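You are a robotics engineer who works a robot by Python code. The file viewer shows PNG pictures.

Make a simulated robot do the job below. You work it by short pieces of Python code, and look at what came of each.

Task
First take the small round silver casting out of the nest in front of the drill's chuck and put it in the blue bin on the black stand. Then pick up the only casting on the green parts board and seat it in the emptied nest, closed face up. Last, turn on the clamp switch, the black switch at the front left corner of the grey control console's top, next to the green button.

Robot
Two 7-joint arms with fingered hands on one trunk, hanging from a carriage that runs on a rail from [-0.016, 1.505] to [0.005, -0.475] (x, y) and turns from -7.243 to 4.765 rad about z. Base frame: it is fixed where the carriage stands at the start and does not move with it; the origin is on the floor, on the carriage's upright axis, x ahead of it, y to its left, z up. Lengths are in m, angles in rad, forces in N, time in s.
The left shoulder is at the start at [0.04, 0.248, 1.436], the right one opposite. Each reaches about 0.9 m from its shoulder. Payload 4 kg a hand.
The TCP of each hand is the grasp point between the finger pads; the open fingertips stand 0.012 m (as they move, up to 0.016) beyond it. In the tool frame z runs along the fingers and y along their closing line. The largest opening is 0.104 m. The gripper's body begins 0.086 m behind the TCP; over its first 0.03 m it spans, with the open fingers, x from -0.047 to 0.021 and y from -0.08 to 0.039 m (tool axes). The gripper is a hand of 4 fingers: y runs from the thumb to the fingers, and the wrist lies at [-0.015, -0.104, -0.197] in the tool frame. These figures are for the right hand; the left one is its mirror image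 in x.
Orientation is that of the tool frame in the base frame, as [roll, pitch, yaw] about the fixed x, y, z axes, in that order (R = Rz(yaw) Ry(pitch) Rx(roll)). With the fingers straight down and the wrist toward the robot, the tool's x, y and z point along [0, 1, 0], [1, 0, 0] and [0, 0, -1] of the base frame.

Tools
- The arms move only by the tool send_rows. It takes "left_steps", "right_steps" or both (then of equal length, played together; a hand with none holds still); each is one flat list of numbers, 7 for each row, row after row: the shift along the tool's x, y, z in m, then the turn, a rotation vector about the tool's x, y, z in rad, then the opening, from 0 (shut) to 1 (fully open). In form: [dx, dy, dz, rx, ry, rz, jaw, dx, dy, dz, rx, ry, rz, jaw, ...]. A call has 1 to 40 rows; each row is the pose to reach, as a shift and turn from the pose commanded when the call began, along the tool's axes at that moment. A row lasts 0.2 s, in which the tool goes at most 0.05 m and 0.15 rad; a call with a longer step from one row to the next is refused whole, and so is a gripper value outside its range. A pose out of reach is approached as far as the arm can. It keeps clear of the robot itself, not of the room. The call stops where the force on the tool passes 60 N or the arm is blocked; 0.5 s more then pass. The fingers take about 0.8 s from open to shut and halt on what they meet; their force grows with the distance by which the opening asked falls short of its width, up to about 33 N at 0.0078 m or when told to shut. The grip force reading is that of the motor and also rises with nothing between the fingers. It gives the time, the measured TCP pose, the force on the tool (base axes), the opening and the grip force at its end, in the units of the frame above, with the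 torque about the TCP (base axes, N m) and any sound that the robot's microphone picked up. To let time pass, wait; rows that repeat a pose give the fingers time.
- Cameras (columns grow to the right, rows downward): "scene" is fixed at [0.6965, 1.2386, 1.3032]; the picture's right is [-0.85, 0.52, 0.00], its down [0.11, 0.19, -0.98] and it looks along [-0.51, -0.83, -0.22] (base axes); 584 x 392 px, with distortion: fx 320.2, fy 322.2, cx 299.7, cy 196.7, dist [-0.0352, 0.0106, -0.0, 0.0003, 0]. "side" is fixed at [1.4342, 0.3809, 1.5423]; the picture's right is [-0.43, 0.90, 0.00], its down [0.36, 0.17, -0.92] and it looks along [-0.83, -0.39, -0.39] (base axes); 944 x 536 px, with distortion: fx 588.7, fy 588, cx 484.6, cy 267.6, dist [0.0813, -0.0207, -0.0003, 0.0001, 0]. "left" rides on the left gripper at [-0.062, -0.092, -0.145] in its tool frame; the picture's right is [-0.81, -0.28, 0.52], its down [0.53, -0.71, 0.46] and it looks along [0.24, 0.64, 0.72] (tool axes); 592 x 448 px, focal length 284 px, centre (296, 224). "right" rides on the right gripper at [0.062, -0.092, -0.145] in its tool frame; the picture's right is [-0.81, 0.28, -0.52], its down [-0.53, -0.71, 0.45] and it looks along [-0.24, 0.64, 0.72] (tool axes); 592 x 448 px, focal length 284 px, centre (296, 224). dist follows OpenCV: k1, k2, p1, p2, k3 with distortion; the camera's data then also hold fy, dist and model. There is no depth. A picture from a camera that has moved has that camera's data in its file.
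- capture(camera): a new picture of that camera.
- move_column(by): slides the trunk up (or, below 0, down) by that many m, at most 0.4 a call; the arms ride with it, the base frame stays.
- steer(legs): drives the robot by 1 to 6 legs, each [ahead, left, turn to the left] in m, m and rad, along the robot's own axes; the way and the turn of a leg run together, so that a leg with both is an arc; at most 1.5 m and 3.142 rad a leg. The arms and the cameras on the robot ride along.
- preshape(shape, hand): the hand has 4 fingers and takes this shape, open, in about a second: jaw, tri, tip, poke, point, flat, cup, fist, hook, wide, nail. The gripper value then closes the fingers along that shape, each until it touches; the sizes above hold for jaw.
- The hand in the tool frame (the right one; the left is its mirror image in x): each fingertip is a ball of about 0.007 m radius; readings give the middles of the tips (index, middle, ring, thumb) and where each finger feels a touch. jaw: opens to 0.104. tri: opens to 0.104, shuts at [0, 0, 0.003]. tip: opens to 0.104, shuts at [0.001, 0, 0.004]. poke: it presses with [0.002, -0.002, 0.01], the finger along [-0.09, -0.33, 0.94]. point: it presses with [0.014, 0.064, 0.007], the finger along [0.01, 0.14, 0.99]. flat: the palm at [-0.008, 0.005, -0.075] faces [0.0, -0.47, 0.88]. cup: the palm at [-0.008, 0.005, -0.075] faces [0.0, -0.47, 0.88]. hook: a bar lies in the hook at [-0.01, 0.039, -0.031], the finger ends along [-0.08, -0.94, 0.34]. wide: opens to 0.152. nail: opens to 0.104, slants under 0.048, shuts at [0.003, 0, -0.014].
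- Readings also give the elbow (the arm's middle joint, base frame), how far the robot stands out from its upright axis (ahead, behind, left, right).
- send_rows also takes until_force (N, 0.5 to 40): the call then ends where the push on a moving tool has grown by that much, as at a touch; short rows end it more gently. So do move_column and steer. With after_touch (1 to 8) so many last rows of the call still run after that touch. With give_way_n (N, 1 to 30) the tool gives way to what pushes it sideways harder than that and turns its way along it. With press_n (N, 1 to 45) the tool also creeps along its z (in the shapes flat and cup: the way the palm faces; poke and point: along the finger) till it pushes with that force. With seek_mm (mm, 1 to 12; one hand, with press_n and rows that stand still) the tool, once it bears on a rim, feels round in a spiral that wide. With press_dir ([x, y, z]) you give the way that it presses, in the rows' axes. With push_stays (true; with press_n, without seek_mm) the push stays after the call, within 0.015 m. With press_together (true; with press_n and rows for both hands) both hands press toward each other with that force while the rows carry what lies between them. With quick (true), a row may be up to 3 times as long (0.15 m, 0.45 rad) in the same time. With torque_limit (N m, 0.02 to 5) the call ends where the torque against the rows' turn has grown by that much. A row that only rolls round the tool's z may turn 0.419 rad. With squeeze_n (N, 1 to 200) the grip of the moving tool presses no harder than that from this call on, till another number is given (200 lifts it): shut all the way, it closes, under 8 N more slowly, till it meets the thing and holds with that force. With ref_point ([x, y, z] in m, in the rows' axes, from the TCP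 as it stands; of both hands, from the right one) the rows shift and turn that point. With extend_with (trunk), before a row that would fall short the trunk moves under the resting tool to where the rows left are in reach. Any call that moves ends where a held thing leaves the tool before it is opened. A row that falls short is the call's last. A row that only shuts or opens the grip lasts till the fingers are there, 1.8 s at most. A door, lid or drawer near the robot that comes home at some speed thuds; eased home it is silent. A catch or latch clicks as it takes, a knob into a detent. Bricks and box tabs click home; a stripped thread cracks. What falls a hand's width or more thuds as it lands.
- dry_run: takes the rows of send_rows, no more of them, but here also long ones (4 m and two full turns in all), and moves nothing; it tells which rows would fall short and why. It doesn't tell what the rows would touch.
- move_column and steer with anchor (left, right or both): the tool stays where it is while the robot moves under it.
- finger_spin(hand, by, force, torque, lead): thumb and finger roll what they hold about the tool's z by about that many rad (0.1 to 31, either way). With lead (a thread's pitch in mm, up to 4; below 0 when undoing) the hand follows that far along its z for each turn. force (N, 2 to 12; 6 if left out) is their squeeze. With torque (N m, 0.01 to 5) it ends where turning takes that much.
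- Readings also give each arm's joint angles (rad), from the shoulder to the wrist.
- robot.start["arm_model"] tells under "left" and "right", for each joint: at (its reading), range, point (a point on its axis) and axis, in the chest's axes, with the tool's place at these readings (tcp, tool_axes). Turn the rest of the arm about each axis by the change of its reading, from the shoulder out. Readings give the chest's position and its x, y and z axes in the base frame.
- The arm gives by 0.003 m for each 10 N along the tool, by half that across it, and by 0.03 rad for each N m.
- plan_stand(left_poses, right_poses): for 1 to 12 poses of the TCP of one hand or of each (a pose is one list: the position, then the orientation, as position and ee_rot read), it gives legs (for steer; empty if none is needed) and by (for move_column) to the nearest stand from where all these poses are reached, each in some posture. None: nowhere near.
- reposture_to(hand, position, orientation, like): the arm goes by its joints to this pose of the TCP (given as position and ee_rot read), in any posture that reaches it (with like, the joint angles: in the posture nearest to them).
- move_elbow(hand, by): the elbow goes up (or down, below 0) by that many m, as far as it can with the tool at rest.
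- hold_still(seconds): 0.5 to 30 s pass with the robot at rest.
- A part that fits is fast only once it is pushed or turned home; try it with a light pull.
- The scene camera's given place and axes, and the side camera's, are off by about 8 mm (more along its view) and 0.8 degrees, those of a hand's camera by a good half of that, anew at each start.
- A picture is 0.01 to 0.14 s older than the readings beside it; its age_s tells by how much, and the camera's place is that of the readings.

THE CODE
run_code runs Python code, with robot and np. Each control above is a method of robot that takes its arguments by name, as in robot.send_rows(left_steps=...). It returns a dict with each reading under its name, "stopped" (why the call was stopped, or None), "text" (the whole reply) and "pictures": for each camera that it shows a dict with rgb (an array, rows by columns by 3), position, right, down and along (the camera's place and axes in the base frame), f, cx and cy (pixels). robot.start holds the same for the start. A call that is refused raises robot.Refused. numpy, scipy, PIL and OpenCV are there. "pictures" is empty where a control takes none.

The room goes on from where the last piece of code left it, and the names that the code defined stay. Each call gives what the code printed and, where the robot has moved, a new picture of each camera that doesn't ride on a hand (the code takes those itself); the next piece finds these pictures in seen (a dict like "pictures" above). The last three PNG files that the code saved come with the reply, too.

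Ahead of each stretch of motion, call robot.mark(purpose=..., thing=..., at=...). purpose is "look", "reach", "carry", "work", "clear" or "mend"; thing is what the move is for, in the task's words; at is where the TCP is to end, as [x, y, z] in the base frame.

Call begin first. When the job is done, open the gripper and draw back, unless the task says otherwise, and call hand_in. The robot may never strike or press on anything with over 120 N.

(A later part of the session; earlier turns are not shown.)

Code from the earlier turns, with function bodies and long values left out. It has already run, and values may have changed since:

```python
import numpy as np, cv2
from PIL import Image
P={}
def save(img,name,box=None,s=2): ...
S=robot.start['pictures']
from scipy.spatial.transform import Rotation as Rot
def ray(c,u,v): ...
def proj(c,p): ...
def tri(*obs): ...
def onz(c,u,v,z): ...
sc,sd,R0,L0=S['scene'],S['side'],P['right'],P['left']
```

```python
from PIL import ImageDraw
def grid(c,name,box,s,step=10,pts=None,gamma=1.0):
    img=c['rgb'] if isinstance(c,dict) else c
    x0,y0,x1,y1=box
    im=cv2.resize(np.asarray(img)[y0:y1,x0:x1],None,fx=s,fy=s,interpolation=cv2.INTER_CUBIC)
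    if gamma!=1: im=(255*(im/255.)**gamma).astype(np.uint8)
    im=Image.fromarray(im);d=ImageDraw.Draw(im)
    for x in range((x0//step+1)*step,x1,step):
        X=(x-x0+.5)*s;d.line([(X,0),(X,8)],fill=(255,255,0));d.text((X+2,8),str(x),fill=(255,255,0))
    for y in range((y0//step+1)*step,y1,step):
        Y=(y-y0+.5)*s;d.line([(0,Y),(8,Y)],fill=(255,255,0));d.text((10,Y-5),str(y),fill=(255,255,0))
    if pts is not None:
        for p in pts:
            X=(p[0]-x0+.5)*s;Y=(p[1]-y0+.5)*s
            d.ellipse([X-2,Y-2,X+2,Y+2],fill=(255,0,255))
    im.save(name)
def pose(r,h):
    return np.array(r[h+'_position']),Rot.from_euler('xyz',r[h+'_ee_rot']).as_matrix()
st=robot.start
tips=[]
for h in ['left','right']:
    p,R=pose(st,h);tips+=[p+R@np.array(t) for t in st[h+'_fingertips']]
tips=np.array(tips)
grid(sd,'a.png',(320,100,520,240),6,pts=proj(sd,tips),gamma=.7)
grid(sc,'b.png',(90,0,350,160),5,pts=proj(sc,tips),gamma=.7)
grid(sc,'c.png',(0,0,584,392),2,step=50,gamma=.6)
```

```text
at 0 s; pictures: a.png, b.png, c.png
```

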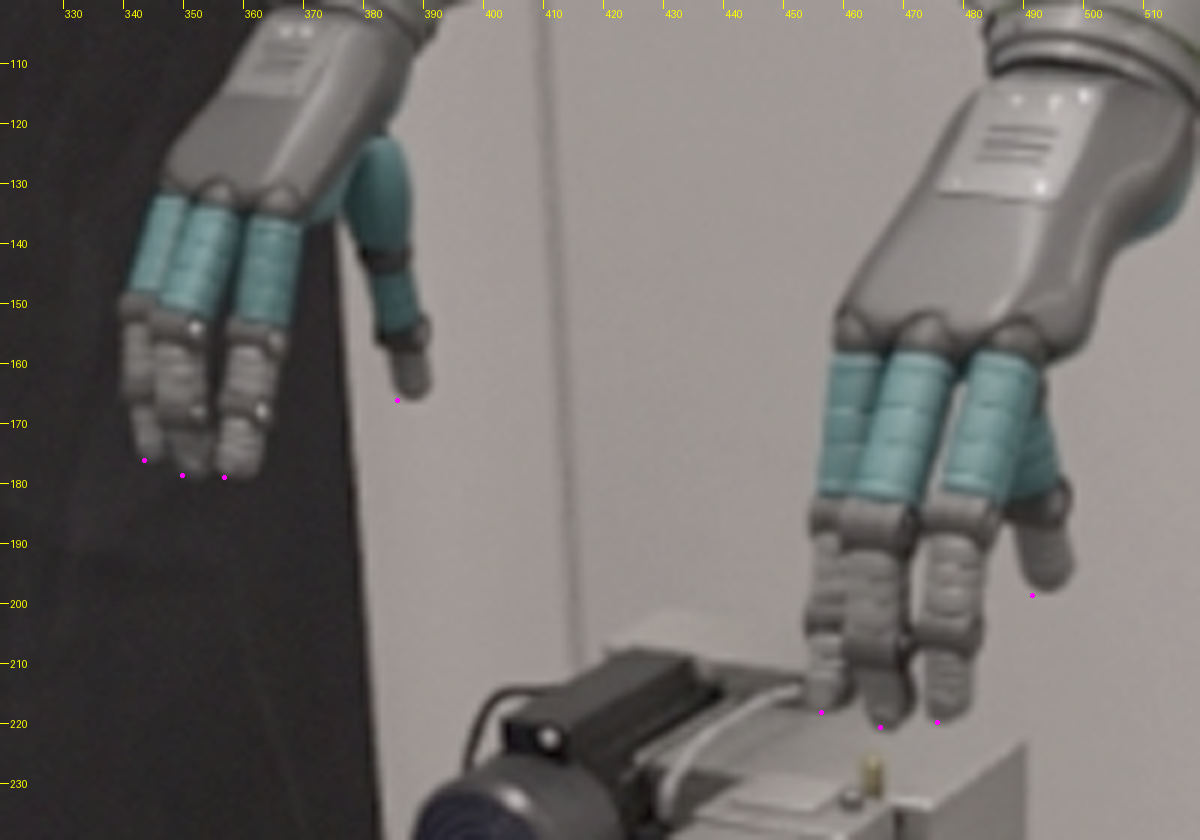

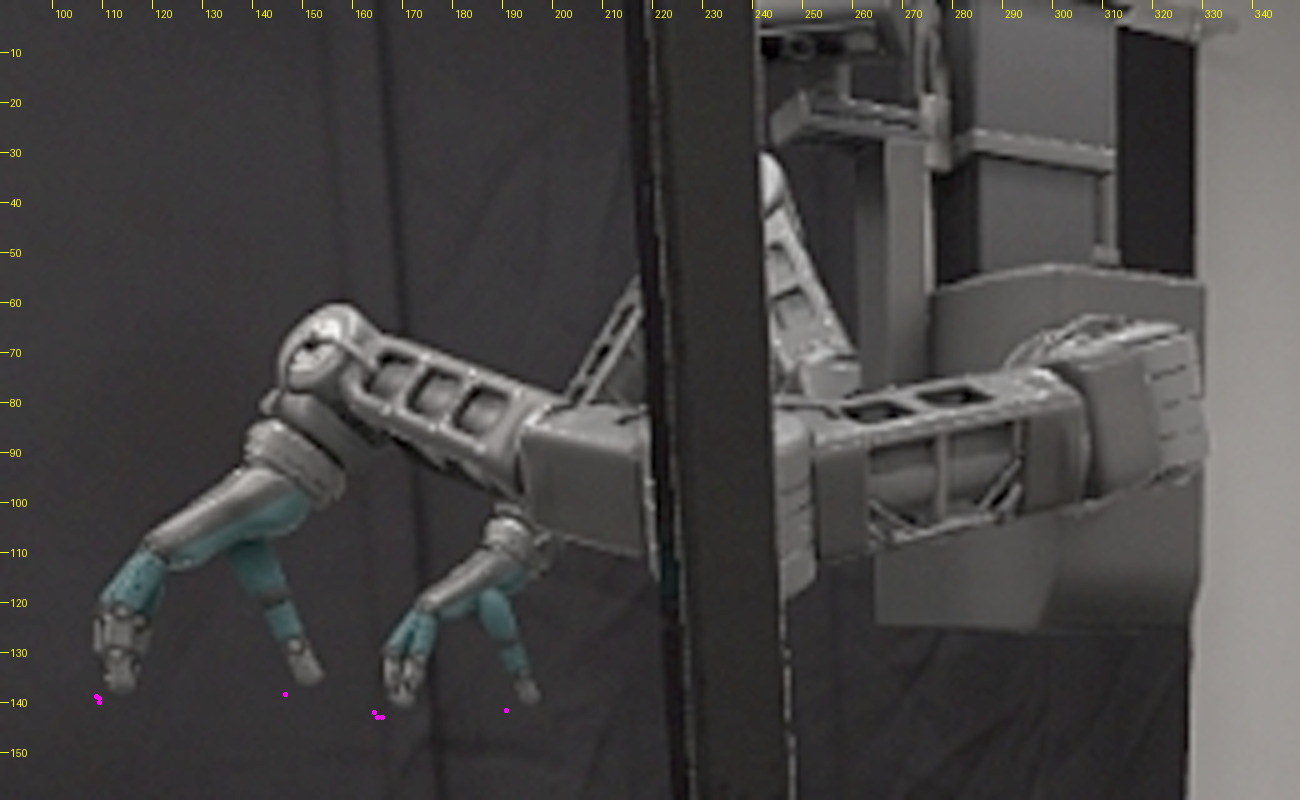

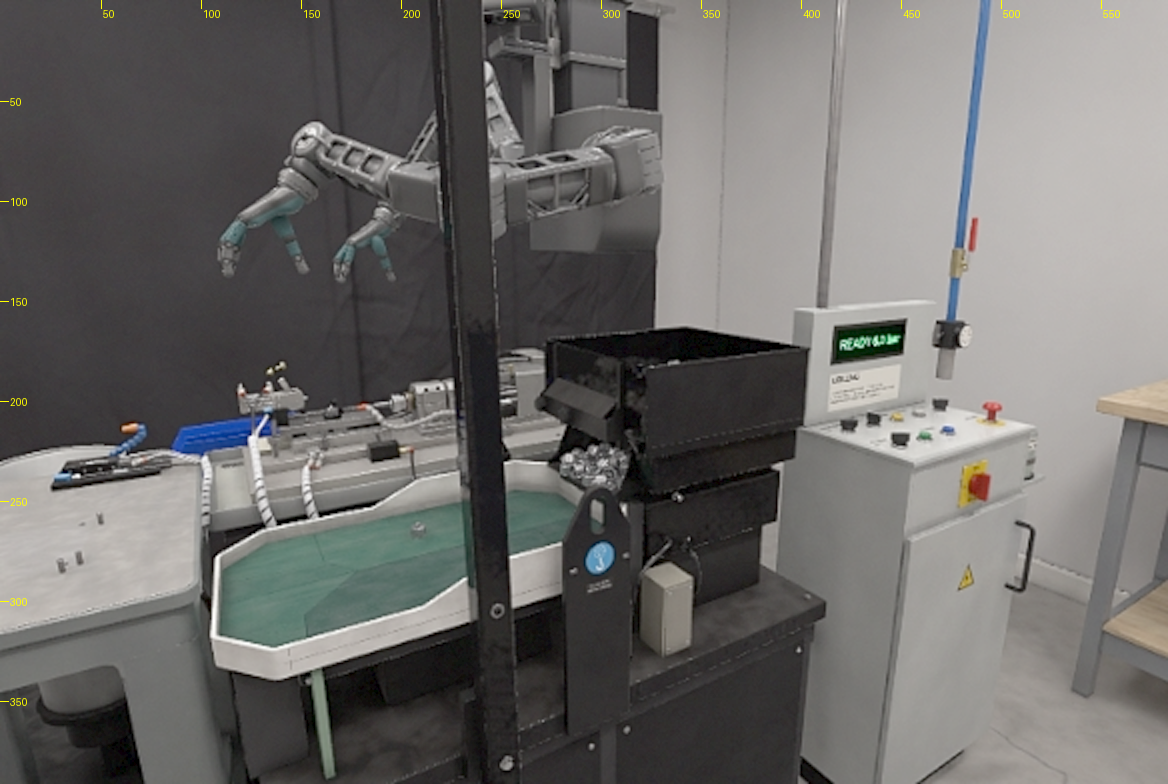

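```python
grid(R0,'a.png',(0,0,400,448),3,step=20,pts=proj(R0,tips[4:]),gamma=.7)
grid(L0,'b.png',(200,60,592,448),3,step=20,pts=proj(L0,tips[:4]),gamma=.8)
grid(sd,'c.png',(140,260,620,536),3,step=20,gamma=.8)
```

```text
at 0 s; pictures: a.png, b.png, c.png
```

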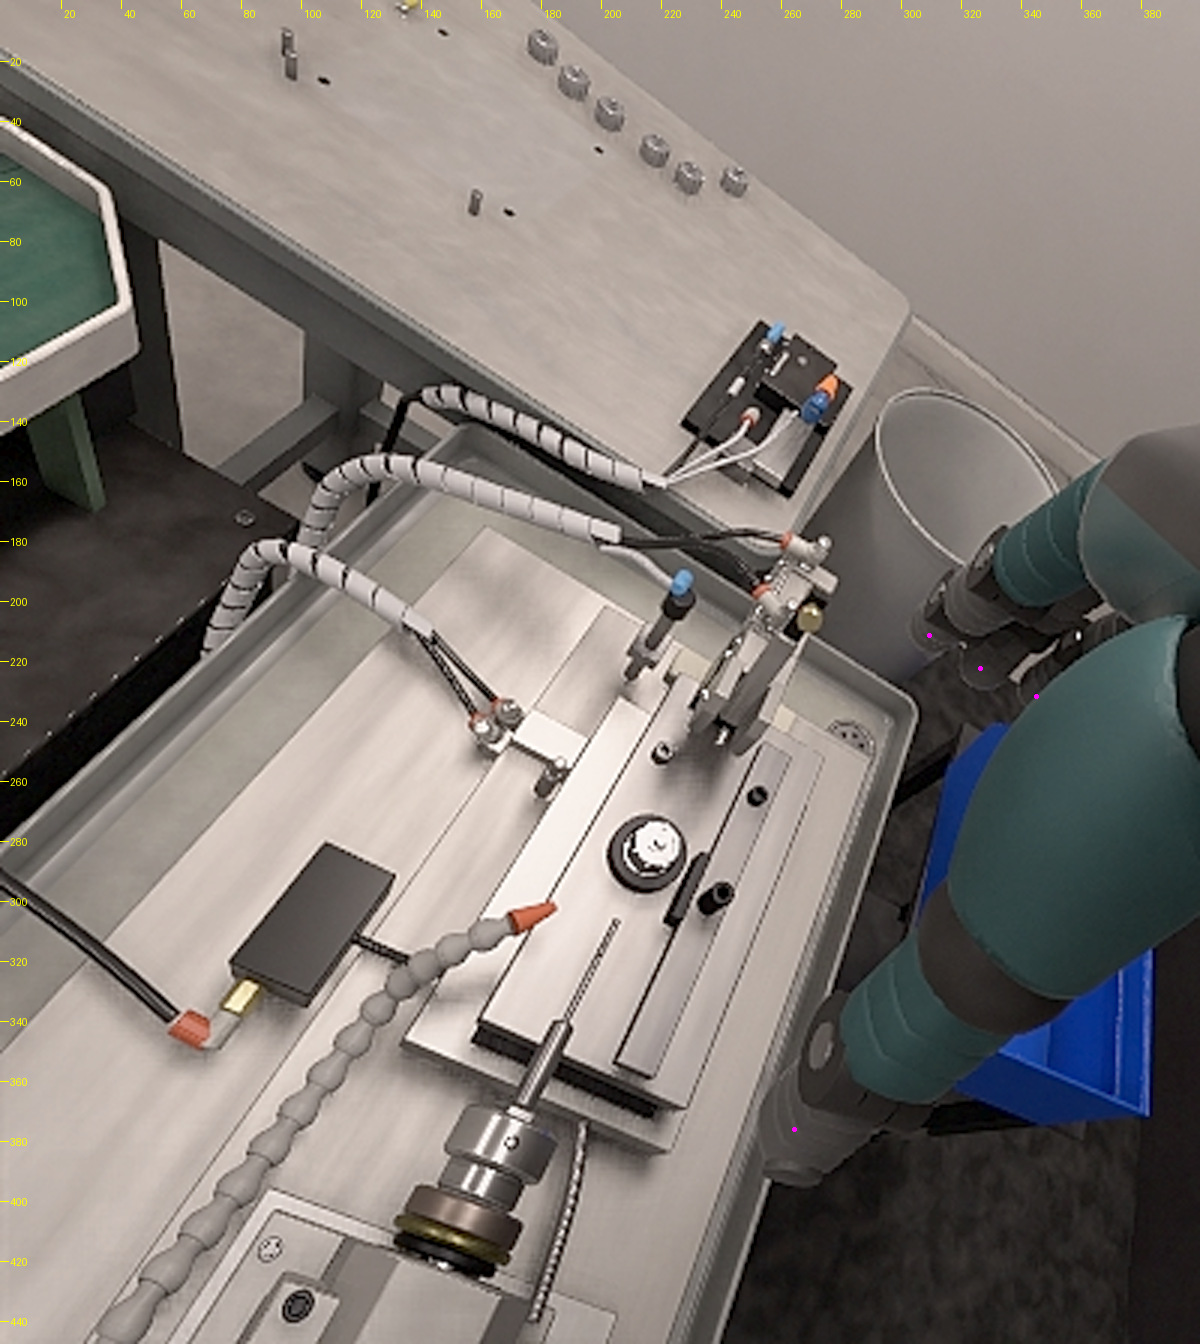

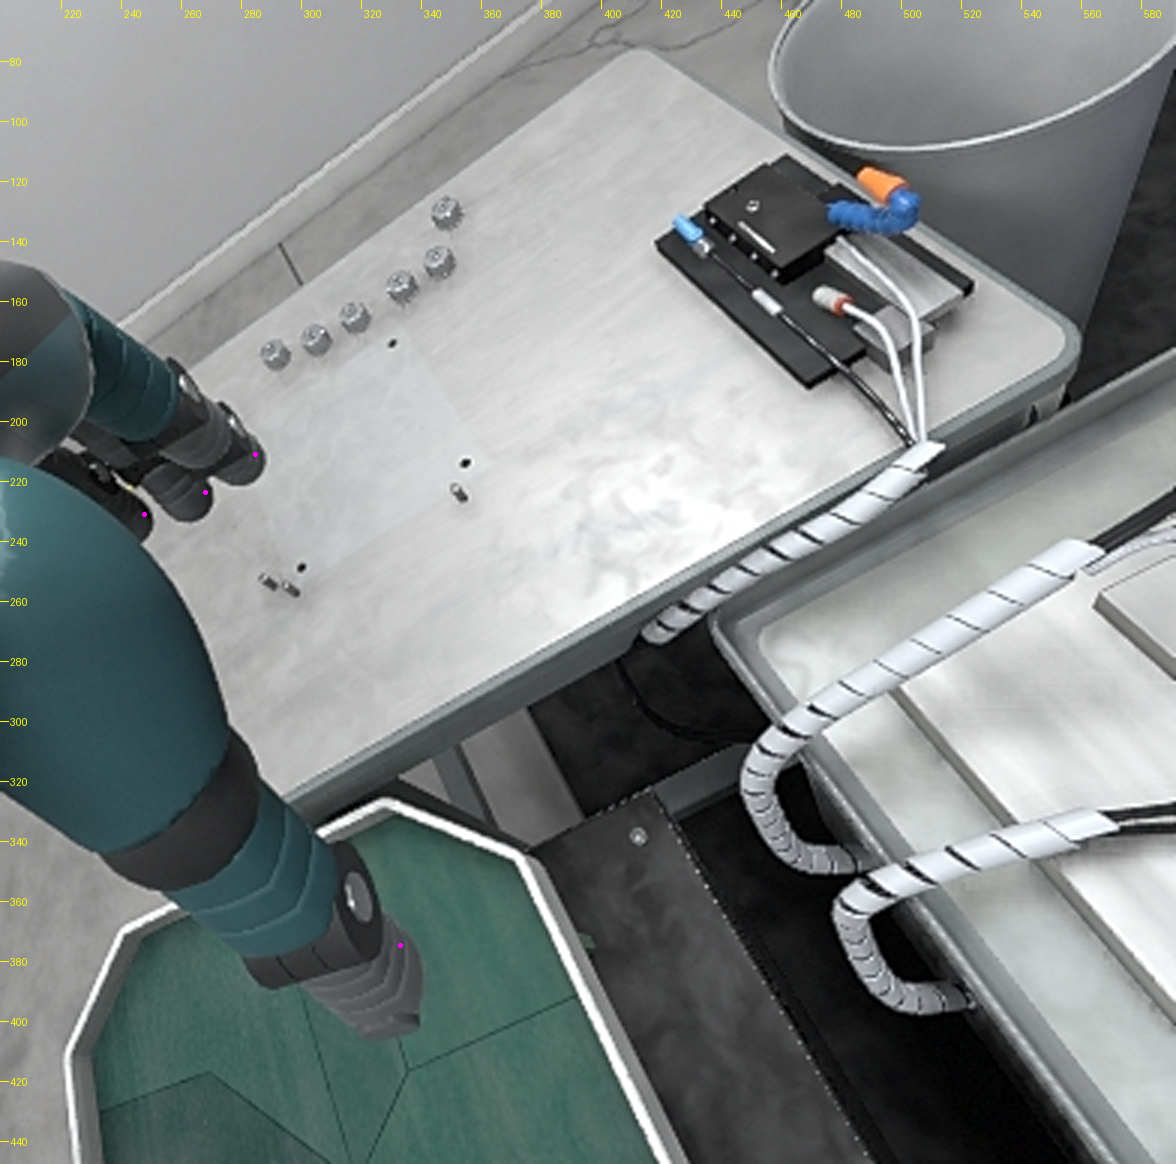

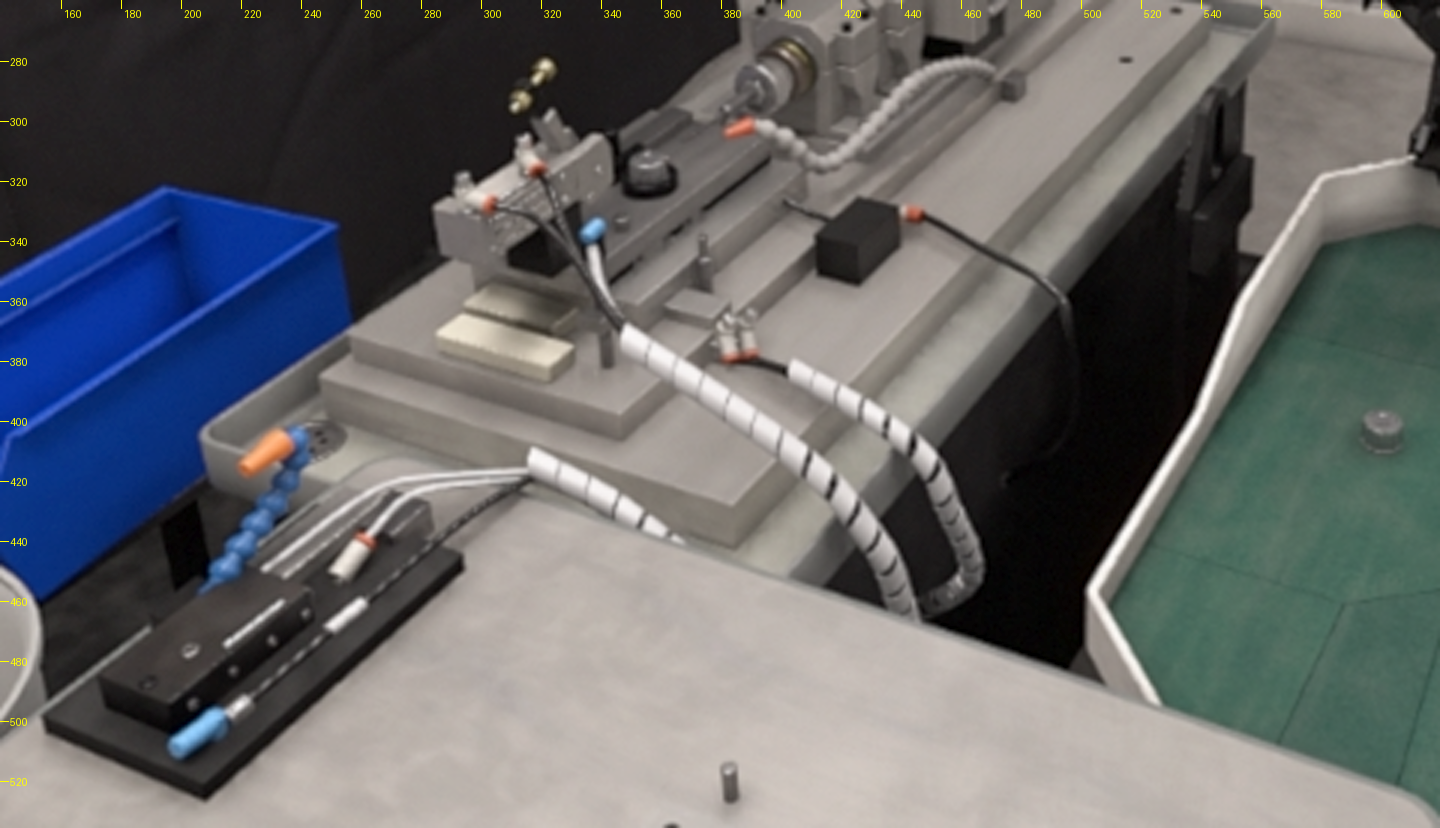

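```python
grid(sc,'a.png',(10,170,240,345),6,step=10,gamma=.8)
grid(sc,'b.png',(250,140,540,330),5,step=10,gamma=.55)
grid(sd,'c.png',(500,0,944,360),3,step=20,gamma=.55)
```

```text
at 0 s; pictures: a.png, b.png, c.png
```

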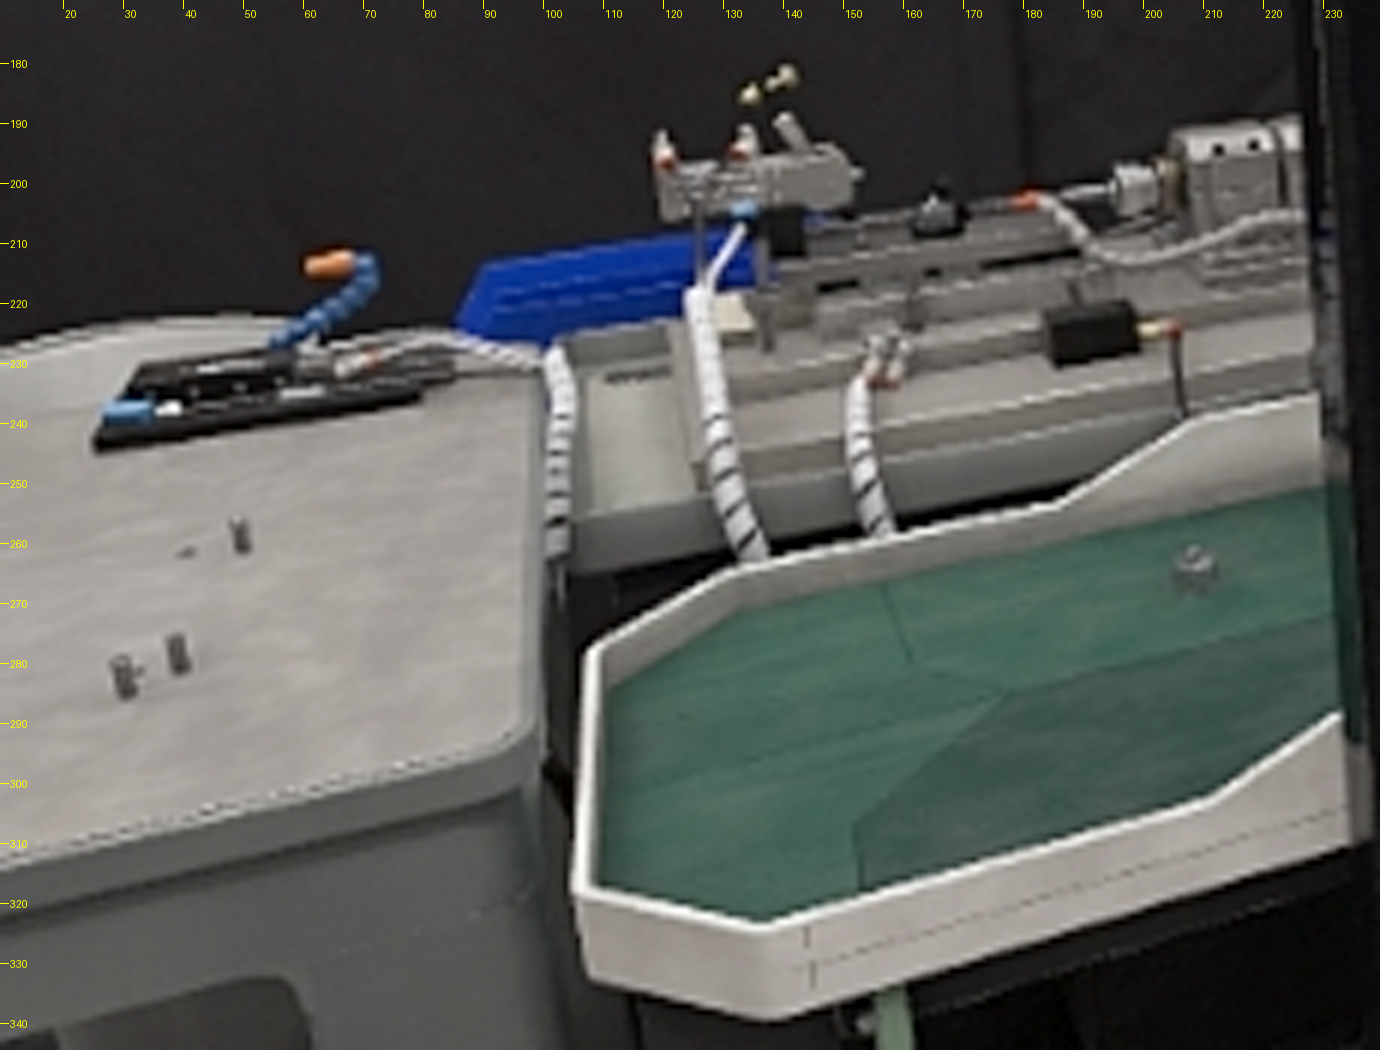

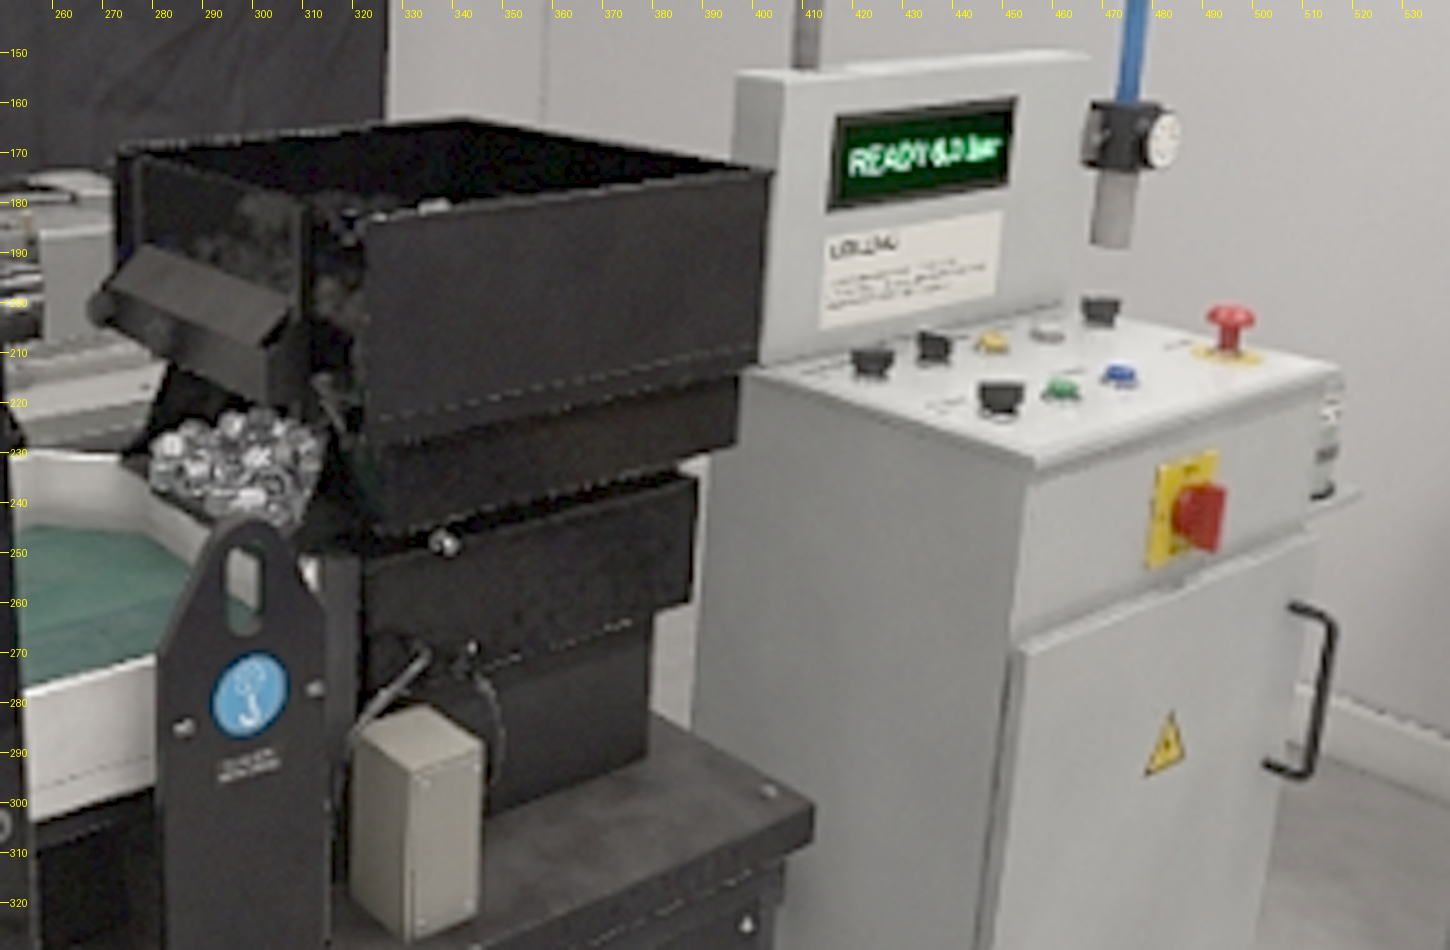

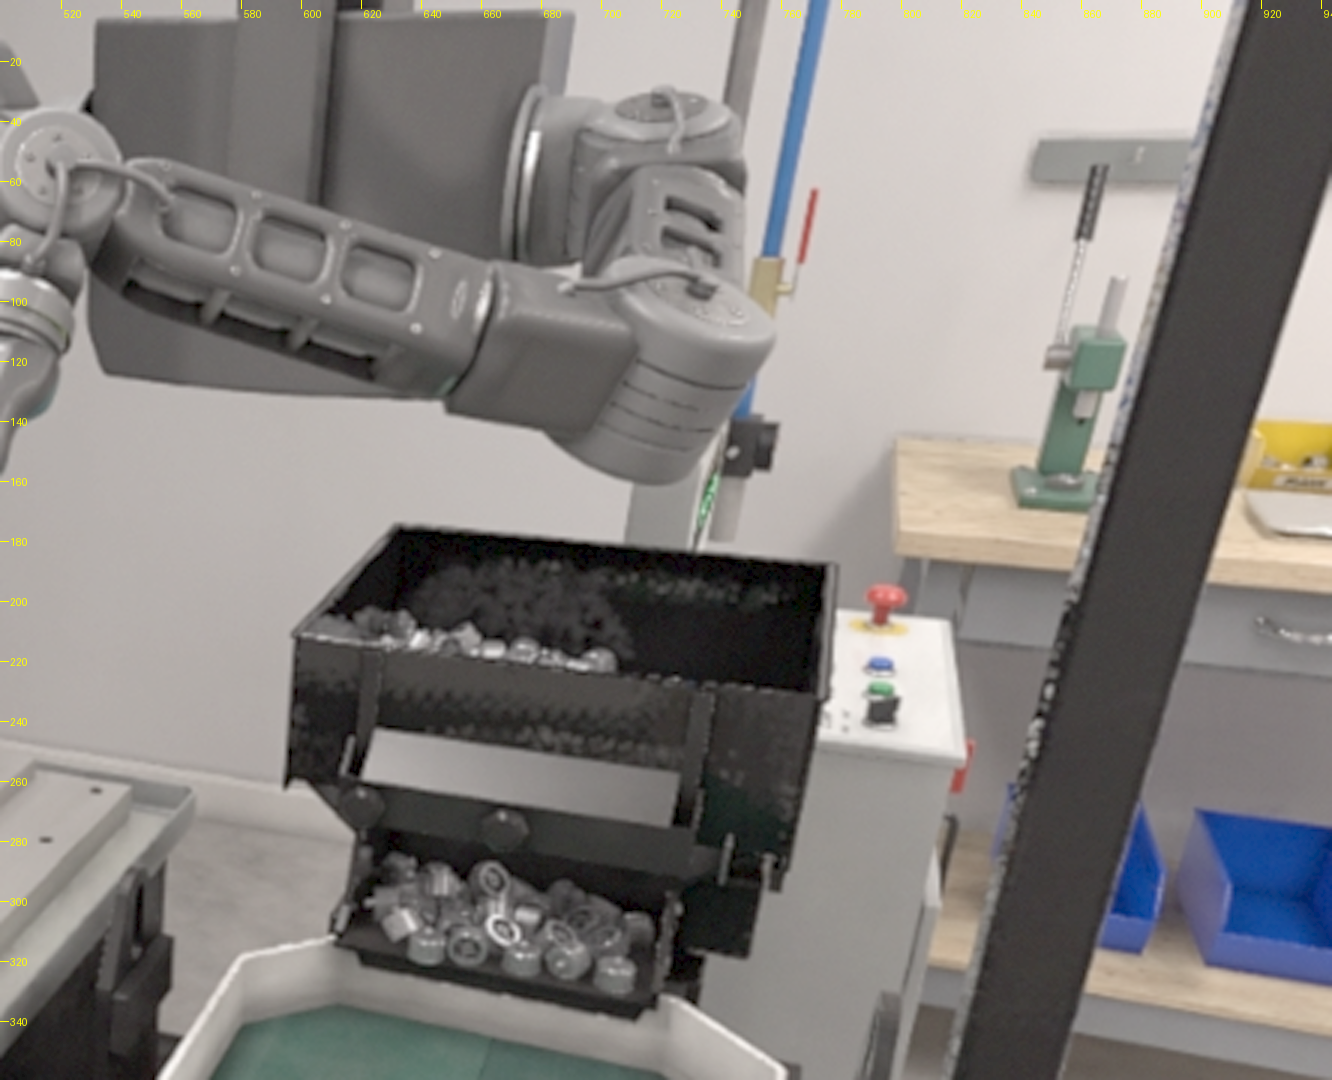

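```python
from scipy.optimize import least_squares
IM={'sc':('scene',sc),'sd':('side',sd),'R0':('right',R0),'L0':('left',L0)}
OBS=[]  # (image, name, u, v, sigma)
def add(im,box,s,d,sig=0.6):
    for k,(X,Y) in d.items(): OBS.append((im,k,box[0]+X/s-.5,box[1]+Y/s-.5,sig))
add('R0',(0,0),3,dict(pin1=(475,193),hA=(509,212),hB=(323,80),hC=(599,149),pin2=(291,56),pin3=(286,32),bpp=(326,843),bpm=(395,875),bmm=(307,996),bmp=(231,962),redf=(189,1028),noz=(532,915),bluef=(682,582),brass=(810,617),red1=(787,540),red2=(761,592),pl1=(486,526),pl2=(607,605),bolt=(245,517),nub=(659,843),drain=(851,737),bcap=(776,331),onoz=(828,385),rim1=(127,305),rim2=(104,189),bk1=(762,322),bk2=(683,426),bin1=(1149,1114),c1=(734,178),c2=(689,175),c3=(654,147),c4=(609,111),c5=(573,78),c6=(542,43)))
add('L0',(200,60),3,dict(pin1=(456,489),hA=(465,463),hB=(301,567),hC=(392,343),pin2=(287,585),pin3=(265,579),bolt=(639,837),rim1=(521,857),rim2=(386,803),rim3=(125,932),rim4=(68,1060),cross=(408,1070),bcap=(686,227),onoz=(881,183),bk1=(656,241),bk2=(808,384),pl2=(1096,598),c1=(446,209),c2=(439,259),c3=(401,284),c4=(354,315),c5=(316,337),c6=(275,352)))
add('sd',(140,260),3,dict(pin1=(729,767),bpm=(816,232),bpp=(858,245),bmp=(900,208),bmm=(860,198),redf=(914,214),noz=(740,127),bluef=(593,231),brass=(544,69),red1=(489,204),red2=(538,169),pl1=(735,505),pl2=(622,415),nub=(647,154),drain=(318,440),bcap=(197,732),onoz=(266,453),rim1=(1090,592),bk1=(205,786),bk2=(463,556),cross=(1344,603),nub2=(1381,415),bin1=(166,187)))
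add('sc',(10,170),6,dict(pin1=(239,521),hA=(186,552),pin2=(177,637),pin3=(122,658),hB=(140,670),redf=(1174,328),noz=(1029,200),bluef=(745,210),brass=(787,74),red1=(665,159),red2=(740,153),nub=(939,192),drain=(638,376),bcap=(128,411),onoz=(329,265),rim1=(732,570),rim2=(592,652),rim3=(580,890),rim4=(765,925),cross=(915,662),nub2=(1193,553),pl1=(697,462)))
add('sc',(250,140),5,dict(hop1=(118,153),hop2=(463,119),hop3=(773,172),hop4=(367,220)),1.)
add('sd',(500,0),3,dict(hop1=(294,634),hop2=(397,526),hop3=(835,565),hop4=(822,695)),1.)
add('sd',(740,170),9,dict(sw=(490,575),green=(484,528),blue=(482,452),estop=(499,250),ccor=(735,742)))
add('sc',(390,140),8,dict(sw=(482,615),green=(579,614),blue=(672,592),estop=(850,500),ccor=(537,738)))
KNOWN={}
for i,n in enumerate(['Li','Lm','Lr','Lt','Ri','Rm','Rr','Rt']): KNOWN[n]=tips[i]
add('sd',(.5,.5),1,dict(Ri=(359.3,175.7),Rm=(351,175.5),Rr=(344,173),Rt=(388,162.5),Li=(456.7,214.5),Lm=(467.3,217),Lr=(477.3,215.5),Lt=(494,194)),1.)
add('sc',(.5,.5),1,dict(Lt=(151,133.5),Lm=(114,135.5),Rt=(195,137.5),Rm=(170,138)),1.)
add('R0',(0,0),3,dict(Ri=(932,630),Rm=(985,665)),2.)
add('L0',(200,60),3,dict(Li=(241,460),Lm=(187,495)),2.)
CAMS=['scene','side','right','left']
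def corr(c,e):
    M=np.stack([c['right'],c['down'],c['along']],1)
    U,_,Vt=np.linalg.svd(M);M=U@Vt
    M2=M@Rot.from_rotvec(e[3:]).as_matrix()
    d=dict(c);d['position']=np.array(c['position'])+M@e[:3];d['right'],d['down'],d['along']=M2.T
    return d
ERR={k:np.zeros(6) for k in CAMS};PT={}
def BA(verbose=True):
    global ERR,PT
    names=sorted({o[1] for o in OBS if o[1] not in KNOWN})
    names=[n for n in names if sum(o[1]==n for o in OBS)>1]
    obs=[o for o in OBS if o[1] in KNOWN or o[1] in names]
    x0=np.concatenate([ERR[k] for k in CAMS]+[tri(*[(corr(IM[o[0]][1],ERR[IM[o[0]][0]]),o[2],o[3]) for o in OBS if o[1]==n])[0] for n in names])
    sg=np.concatenate([[.006,.006,.01,.01,.01,.01]]*2+[[.003,.003,.004,.006,.006,.006]]*2)
    by={im:[o for o in obs if o[0]==im] for im in IM}
    def f(x):
        pts=dict(KNOWN);pts.update({n:x[24+3*i:27+3*i] for i,n in enumerate(names)})
        r=[x[:24]/sg]
        for im,os_ in by.items():
            if not os_: continue
            k,c=IM[im];i=CAMS.index(k);cc=corr(c,x[6*i:6*i+6])
            uv=proj(cc,np.array([pts[o[1]] for o in os_]))
            r.append(((uv-np.array([o[2:4] for o in os_]))/np.array([[o[4]] for o in os_])).ravel())
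        return np.concatenate(r)
    s=least_squares(f,x0,loss='soft_l1',f_scale=1.5,x_scale=0.01)
    ERR={k:s.x[6*i:6*i+6] for i,k in enumerate(CAMS)}
    PT={n:s.x[24+3*i:27+3*i] for i,n in enumerate(names)}
    r=s.fun[24:].reshape(-1,2);fl=[o for im in by for o in by[im]]
    if verbose:
        for k in CAMS: print(k,ERR[k].round(4))
        print('rms',np.sqrt((r**2).mean()),[(o[0],o[1],q.round(1)) for o,q in zip(fl,r) if np.linalg.norm(q)>2.5])
def C(im): k,c=IM[im];return corr(c,ERR[k])
BA()
for n,p in PT.items(): print(n,p.round(4))
```

```text
scene [ 0.0015  0.0015  0.0115 -0.0099 -0.0165  0.0003]
side [ 0.0037  0.0015  0.0031 -0.0051 -0.0065  0.0029]
right [-0.0018  0.0002  0.0014 -0.0072  0.0022  0.0024]
left [ 0.0021 -0.0022  0.0055 -0.0015  0.0059 -0.0021]
rms 0.5091191606975035 [('R0', 'bk2', array([ 0.3, -2.7]))]
bcap [ 1.0041 -0.2781  0.8738]
bin1 [ 0.5352 -0.8757  0.803 ]
bk1 [ 1.0188 -0.2597  0.8618]
bk2 [ 0.8434 -0.2622  0.86  ]
blue [-0.625   0.4779  0.9123]
bluef [ 0.6314 -0.3322  0.9427]
bmm [ 0.3651 -0.2909  0.8425]
bmp [ 0.3653 -0.2536  0.8423]
bolt [0.7013 0.0015 0.6115]
bpm [ 0.4319 -0.2905  0.8464]
bpp [ 0.4318 -0.2528  0.8441]
brass [ 0.5874 -0.3973  1.0304]
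c1 [ 1.1933 -0.1511  0.8662]
c2 [ 1.1432 -0.1202  0.8654]
c3 [ 1.1439 -0.0799  0.8659]
c4 [ 1.1465 -0.0287  0.8654]
c5 [1.1478 0.0122 0.8688]
c6 [1.1653 0.055  0.8679]
ccor [-0.3979  0.5521  0.8964]
cross [0.5973 0.1819 0.7977]
drain [ 0.7185 -0.5215  0.7753]
estop [-0.7968  0.4767  0.9393]
green [-0.5384  0.4794  0.9129]
hA [ 0.9425 -0.0472  0.8525]
hB [0.939  0.1112 0.8535]
hC [ 1.1008 -0.0454  0.8527]
hop1 [0.1161 0.0436 1.1045]
hop2 [-0.2439  0.0412  1.1056]
hop3 [-0.2477  0.4114  1.107 ]
hop4 [0.1221 0.4137 1.1103]
noz [ 0.4235 -0.3596  0.9184]
nub [ 0.4877 -0.3986  0.9178]
nub2 [0.4355 0.1588 0.818 ]
onoz [ 0.8908 -0.3434  0.9391]
pin1 [ 0.9135 -0.0322  0.8705]
pin2 [0.9194 0.1222 0.8702]
pin3 [0.9372 0.1393 0.8714]
pl1 [ 0.6868 -0.1924  0.8051]
pl2 [ 0.6657 -0.2941  0.8288]
red1 [ 0.6785 -0.3724  0.9778]
red2 [ 0.6289 -0.3742  0.9784]
redf [ 0.3369 -0.2551  0.8223]
rim1 [0.6767 0.052  0.8192]
rim2 [0.7478 0.1253 0.8199]
rim3 [0.7532 0.3683 0.8196]
rim4 [0.6866 0.4366 0.821 ]
sw [-0.4537  0.4798  0.9249]
at 0 s; pictures: none, as the robot has not moved
```

```python
def ortho(c,name,ctr,z,half,px=1000,gamma=.7,step=0.01,marks=[]):
    # top-down: up = +x, left = +y
    t=(np.arange(px)+.5)/px*2*half-half
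    Y,X=np.meshgrid(ctr[1]-t,ctr[0]-t)
    uv=proj(c,np.stack([X.ravel(),Y.ravel(),np.full(X.size,z)],1)).reshape(px,px,2).astype(np.float32)
    im=cv2.remap(np.asarray(c['rgb']),uv[...,0],uv[...,1],cv2.INTER_CUBIC)
    im=Image.fromarray((255*(im/255.)**gamma).astype(np.uint8));d=ImageDraw.Draw(im)
    k=px/2/half
    for i in range(int(np.ceil((ctr[0]-half)/step)),int((ctr[0]+half)//step)+1):
        Yp=px/2-(i*step-ctr[0])*k;d.line([(0,Yp),(10,Yp)],fill=(255,255,0));d.text((12,Yp-5),'x%.3f'%(i*step),fill=(255,255,0))
    for i in range(int(np.ceil((ctr[1]-half)/step)),int((ctr[1]+half)//step)+1):
        Xp=px/2-(i*step-ctr[1])*k;d.line([(Xp,0),(Xp,10)],fill=(255,255,0));d.text((Xp-12,12+10*(i%2)),'%.3f'%(i*step),fill=(255,255,0))
    for m in marks:
        Xp=px/2-(m[1]-ctr[1])*k;Yp=px/2-(m[0]-ctr[0])*k;r=m[2]*k
        d.ellipse([Xp-r,Yp-r,Xp+r,Yp+r],outline=(255,0,255))
    im.save(name)
ortho(C('R0'),'a.png',(0.4877,-0.3986),0.912,0.1,marks=[(0.4877,-0.3986,.0135)])
ortho(C('R0'),'b.png',(0.4877,-0.3986),0.895,0.1,marks=[(0.4877,-0.3986,.0225)])
cs=C('sd');cc=C('sc');cr=C('R0')
print('bin top corners',[onz(cs,X/4-.5,290+Y/4-.5,0.803) for X,Y in [(780,130),(1010,180),(575,460),(322,388)]])
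print('bin front lip',[onz(cs,X/4-.5,290+Y/4-.5,0.73) for X,Y in [(295,530),(545,605)]])
for z in (0.64,0.66,0.68): print('bin floor',z,onz(cs,612/4,290+680/4,z),onz(cs,430/4,290+560/4,z))
# post
for (u,v) in [(228,100),(244,100),(240,350),(257,350)]:
    o,d=ray(cc,u,v);print('scene post ray',o[:2].round(3),(d[:2]/np.linalg.norm(d[:2])).round(3))
def x2(a,b):
    (o1,d1),(o2,d2)=a,b
    t=np.linalg.solve(np.stack([d1[:2],-d2[:2]],1),(o2-o1)[:2]);return (o1+t[0]*d1)[:2].round(3)
print('post',[x2(ray(cc,*a),ray(cs,*b)) for a in [(219,100),(245,100)] for b in [(858,180),(898,180)]])
print('pole',x2(ray(cc,414,80),ray(cs,748,15)),'hose',x2(ray(cc,485,60),ray(cs,763,50)))
print('trunk bottom',tri((cc,300,126),(cs,660,132)),tri((cc,265,124.5),(cs,534,124)))
print('panel top',[onz(cc,u,v,1.13) for u,v in [(406.5,155.5),(467,151),(397,154.5)]], [onz(cc,u,v,0.897) for u,v in [(402,213),(462,201),(516,213)]])
print('dia',13.3/588*np.dot(PT['nub2']-cs['position'],cs['along']))
```

```text
bin top corners [array([ 0.536 , -0.8762,  0.803 ]), array([ 0.5237, -0.6955,  0.803 ]), array([ 0.8226, -0.678 ,  0.803 ]), array([ 0.8331, -0.8539,  0.803 ])]
bin front lip [array([ 0.8616, -0.8603,  0.73  ]), array([ 0.8496, -0.6867,  0.73  ])]
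bin floor 0.64 [ 0.812  -0.7144  0.64  ] [ 0.7857 -0.8986  0.64  ]
bin floor 0.66 [ 0.8257 -0.69    0.66  ] [ 0.8001 -0.8701  0.66  ]
bin floor 0.68 [ 0.8395 -0.6656  0.68  ] [ 0.8144 -0.8416  0.68  ]
scene post ray [0.69 1.23] [-0.316 -0.949]
scene post ray [0.69 1.23] [-0.36  -0.933]
scene post ray [0.69 1.23] [-0.311 -0.95 ]
scene post ray [0.69 1.23] [-0.367 -0.93 ]
post [array([0.465, 0.494]), array([0.478, 0.536]), array([0.406, 0.501]), array([0.423, 0.545])]
pole [-0.445  0.258] hose [-0.892  0.293]
trunk bottom (array([0.051 , 0.1532, 1.2826]), [0.0022, 0.0022]) (array([ 0.0623, -0.1433,  1.2846]), [0.0004, 0.0004])
panel top [array([-0.5892,  0.1201,  1.13  ]), array([-1.0859,  0.1307,  1.13  ]), array([-0.5857,  0.0606,  1.13  ])] [array([-0.4086,  0.2744,  0.897 ]), array([-0.8455,  0.2828,  0.897 ]), array([-0.8482,  0.5457,  0.897 ])]
dia 0.02711757307840627
at 0 s; pictures: a.png, b.png
```

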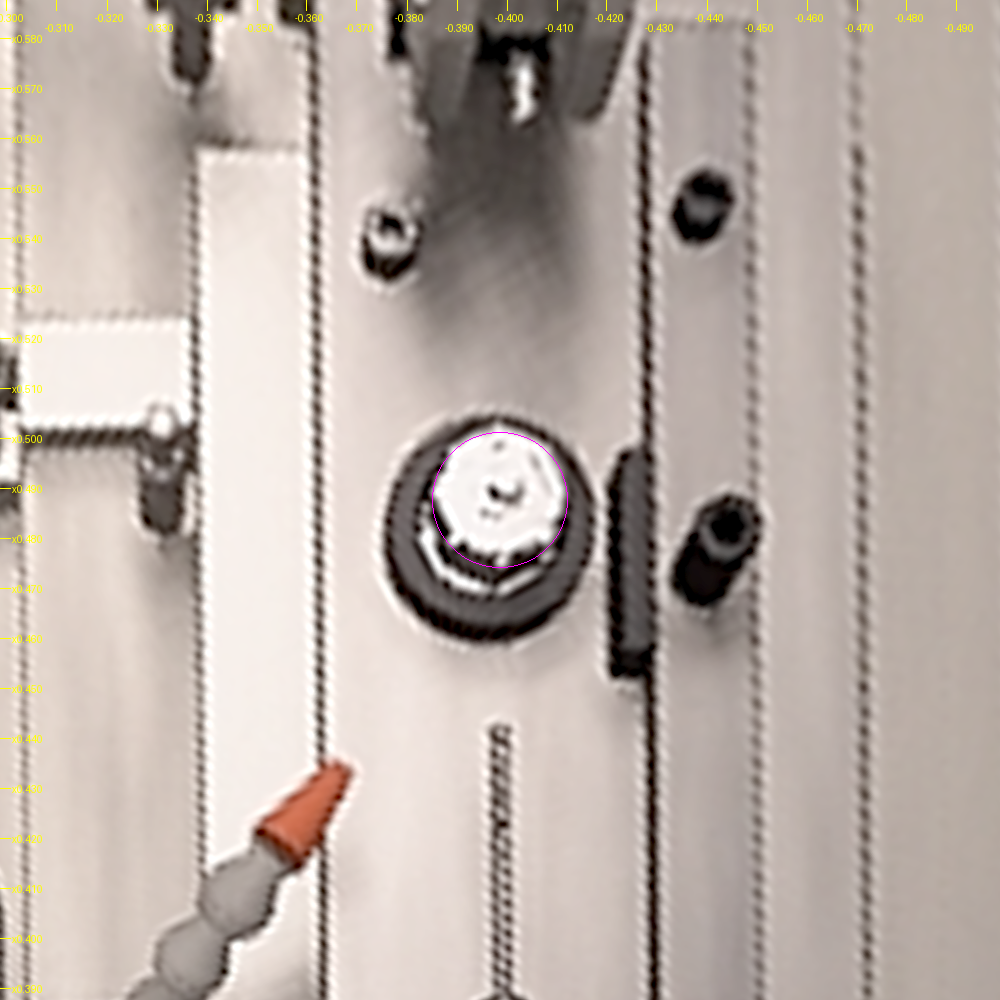

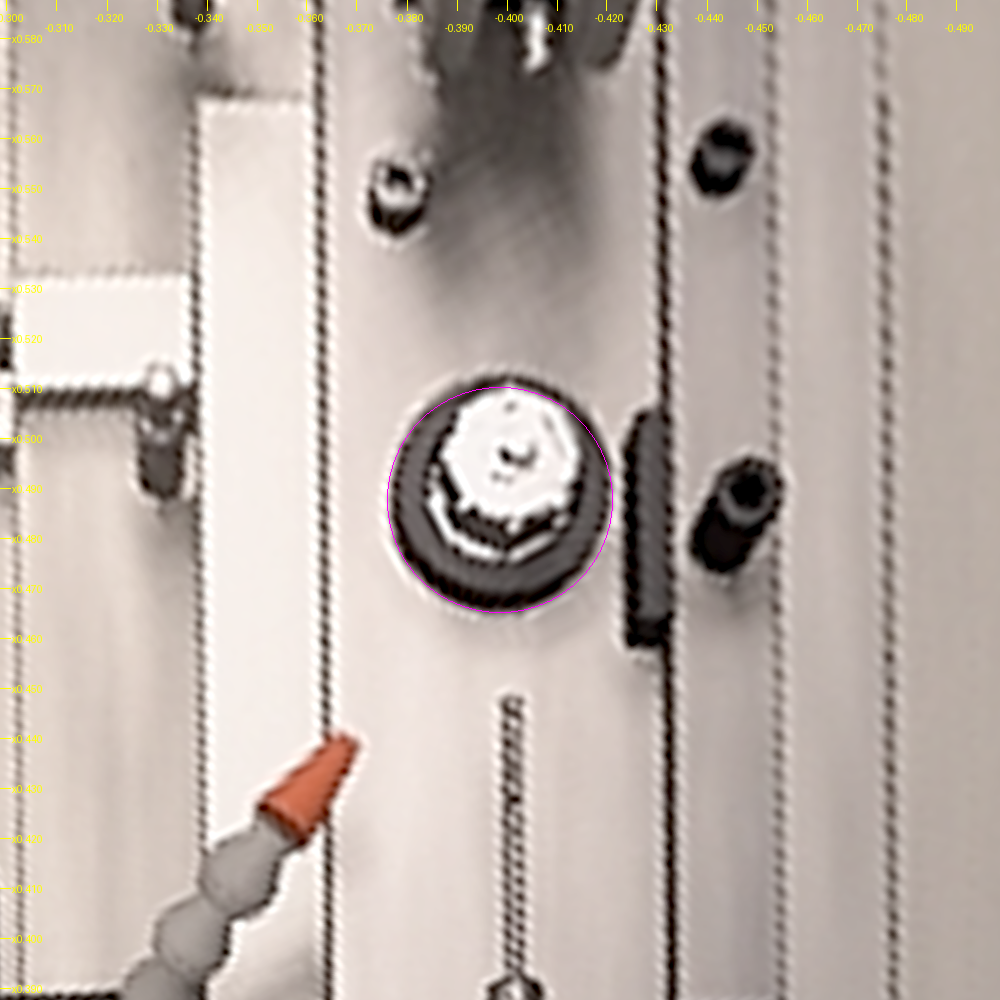

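```python
def Rdown(yaw_deg=0,tilt_deg=0):
    # tool y heading yaw; tilt leans the fingers forward (along tool y heading)
    R0_=np.array([[0,1,0],[1,0,0],[0,0,-1.]])
    return Rot.from_euler('z',yaw_deg,degrees=True).as_matrix()@Rot.from_euler('y',-tilt_deg,degrees=True).as_matrix()@R0_
def P6(p,R): return [float(a) for a in list(p)+list(Rot.from_matrix(R).as_euler('xyz'))]
last=robot.start
def rel(h,p,R,r=None):
    p0,R0_=pose(r or last,h)
    return list(R0_.T@(np.array(p)-p0))+list(Rot.from_matrix(R0_.T@R).as_rotvec())
r=robot.dry_run(right_steps=[float(x) for x in rel('right',(0.488,-0.3986,0.912),Rdown(10))+[.4]])
print(r)
r=robot.dry_run(right_steps=[float(x) for x in rel('right',(0.4355,0.159,0.81),Rdown(30))+[.4]])
print(r['text'])
print(robot.plan_stand(right_poses=[P6((0.63,-0.78,0.68),Rdown(0))])['text'])
print(robot.plan_stand(right_poses=[P6((0.63,-0.78,0.68),Rdown(-10,15))])['text'])
print(robot.plan_stand(left_poses=[P6((-0.454,0.48,0.925),Rdown(a)) for a in (215,180,130)])['text'])
print(robot.plan_stand(right_poses=[P6((-0.454,0.48,0.925),Rdown(a)) for a in (215,180,130)])['text'])
```

```text
{'stopped': None, 'text': 'every row is in reach\nright fingertips at the last pose, as now bent (base frame): [[0.544, -0.383, 0.909], [0.548, -0.4, 0.908], [0.551, -0.417, 0.912], [0.43, -0.409, 0.91]]', 'every row is in reach': '', 'right fingertips at the last pose, as now bent (base frame)': [[0.544, -0.383, 0.909], [0.548, -0.4, 0.908], [0.551, -0.417, 0.912], [0.43, -0.409, 0.91]], 'pictures': {}}
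every row is in reach
right fingertips at the last pose, as now bent (base frame): [[0.483, 0.193, 0.806], [0.492, 0.178, 0.805], [0.501, 0.164, 0.809], [0.384, 0.129, 0.807]]
legs: [[0.0046, -0.4398, 0.0], [0.0, 0.0, 0.524]]
by: -0.2
legs: [[0.0039, -0.3703, 0.0], [0.0, 0.0, 0.524]]
by: -0.2
legs: []
by: -0.1
legs: [[-0.0055, 0.5296, 0.0]]
by: -0.1
at 0 s; pictures: scene, side
```

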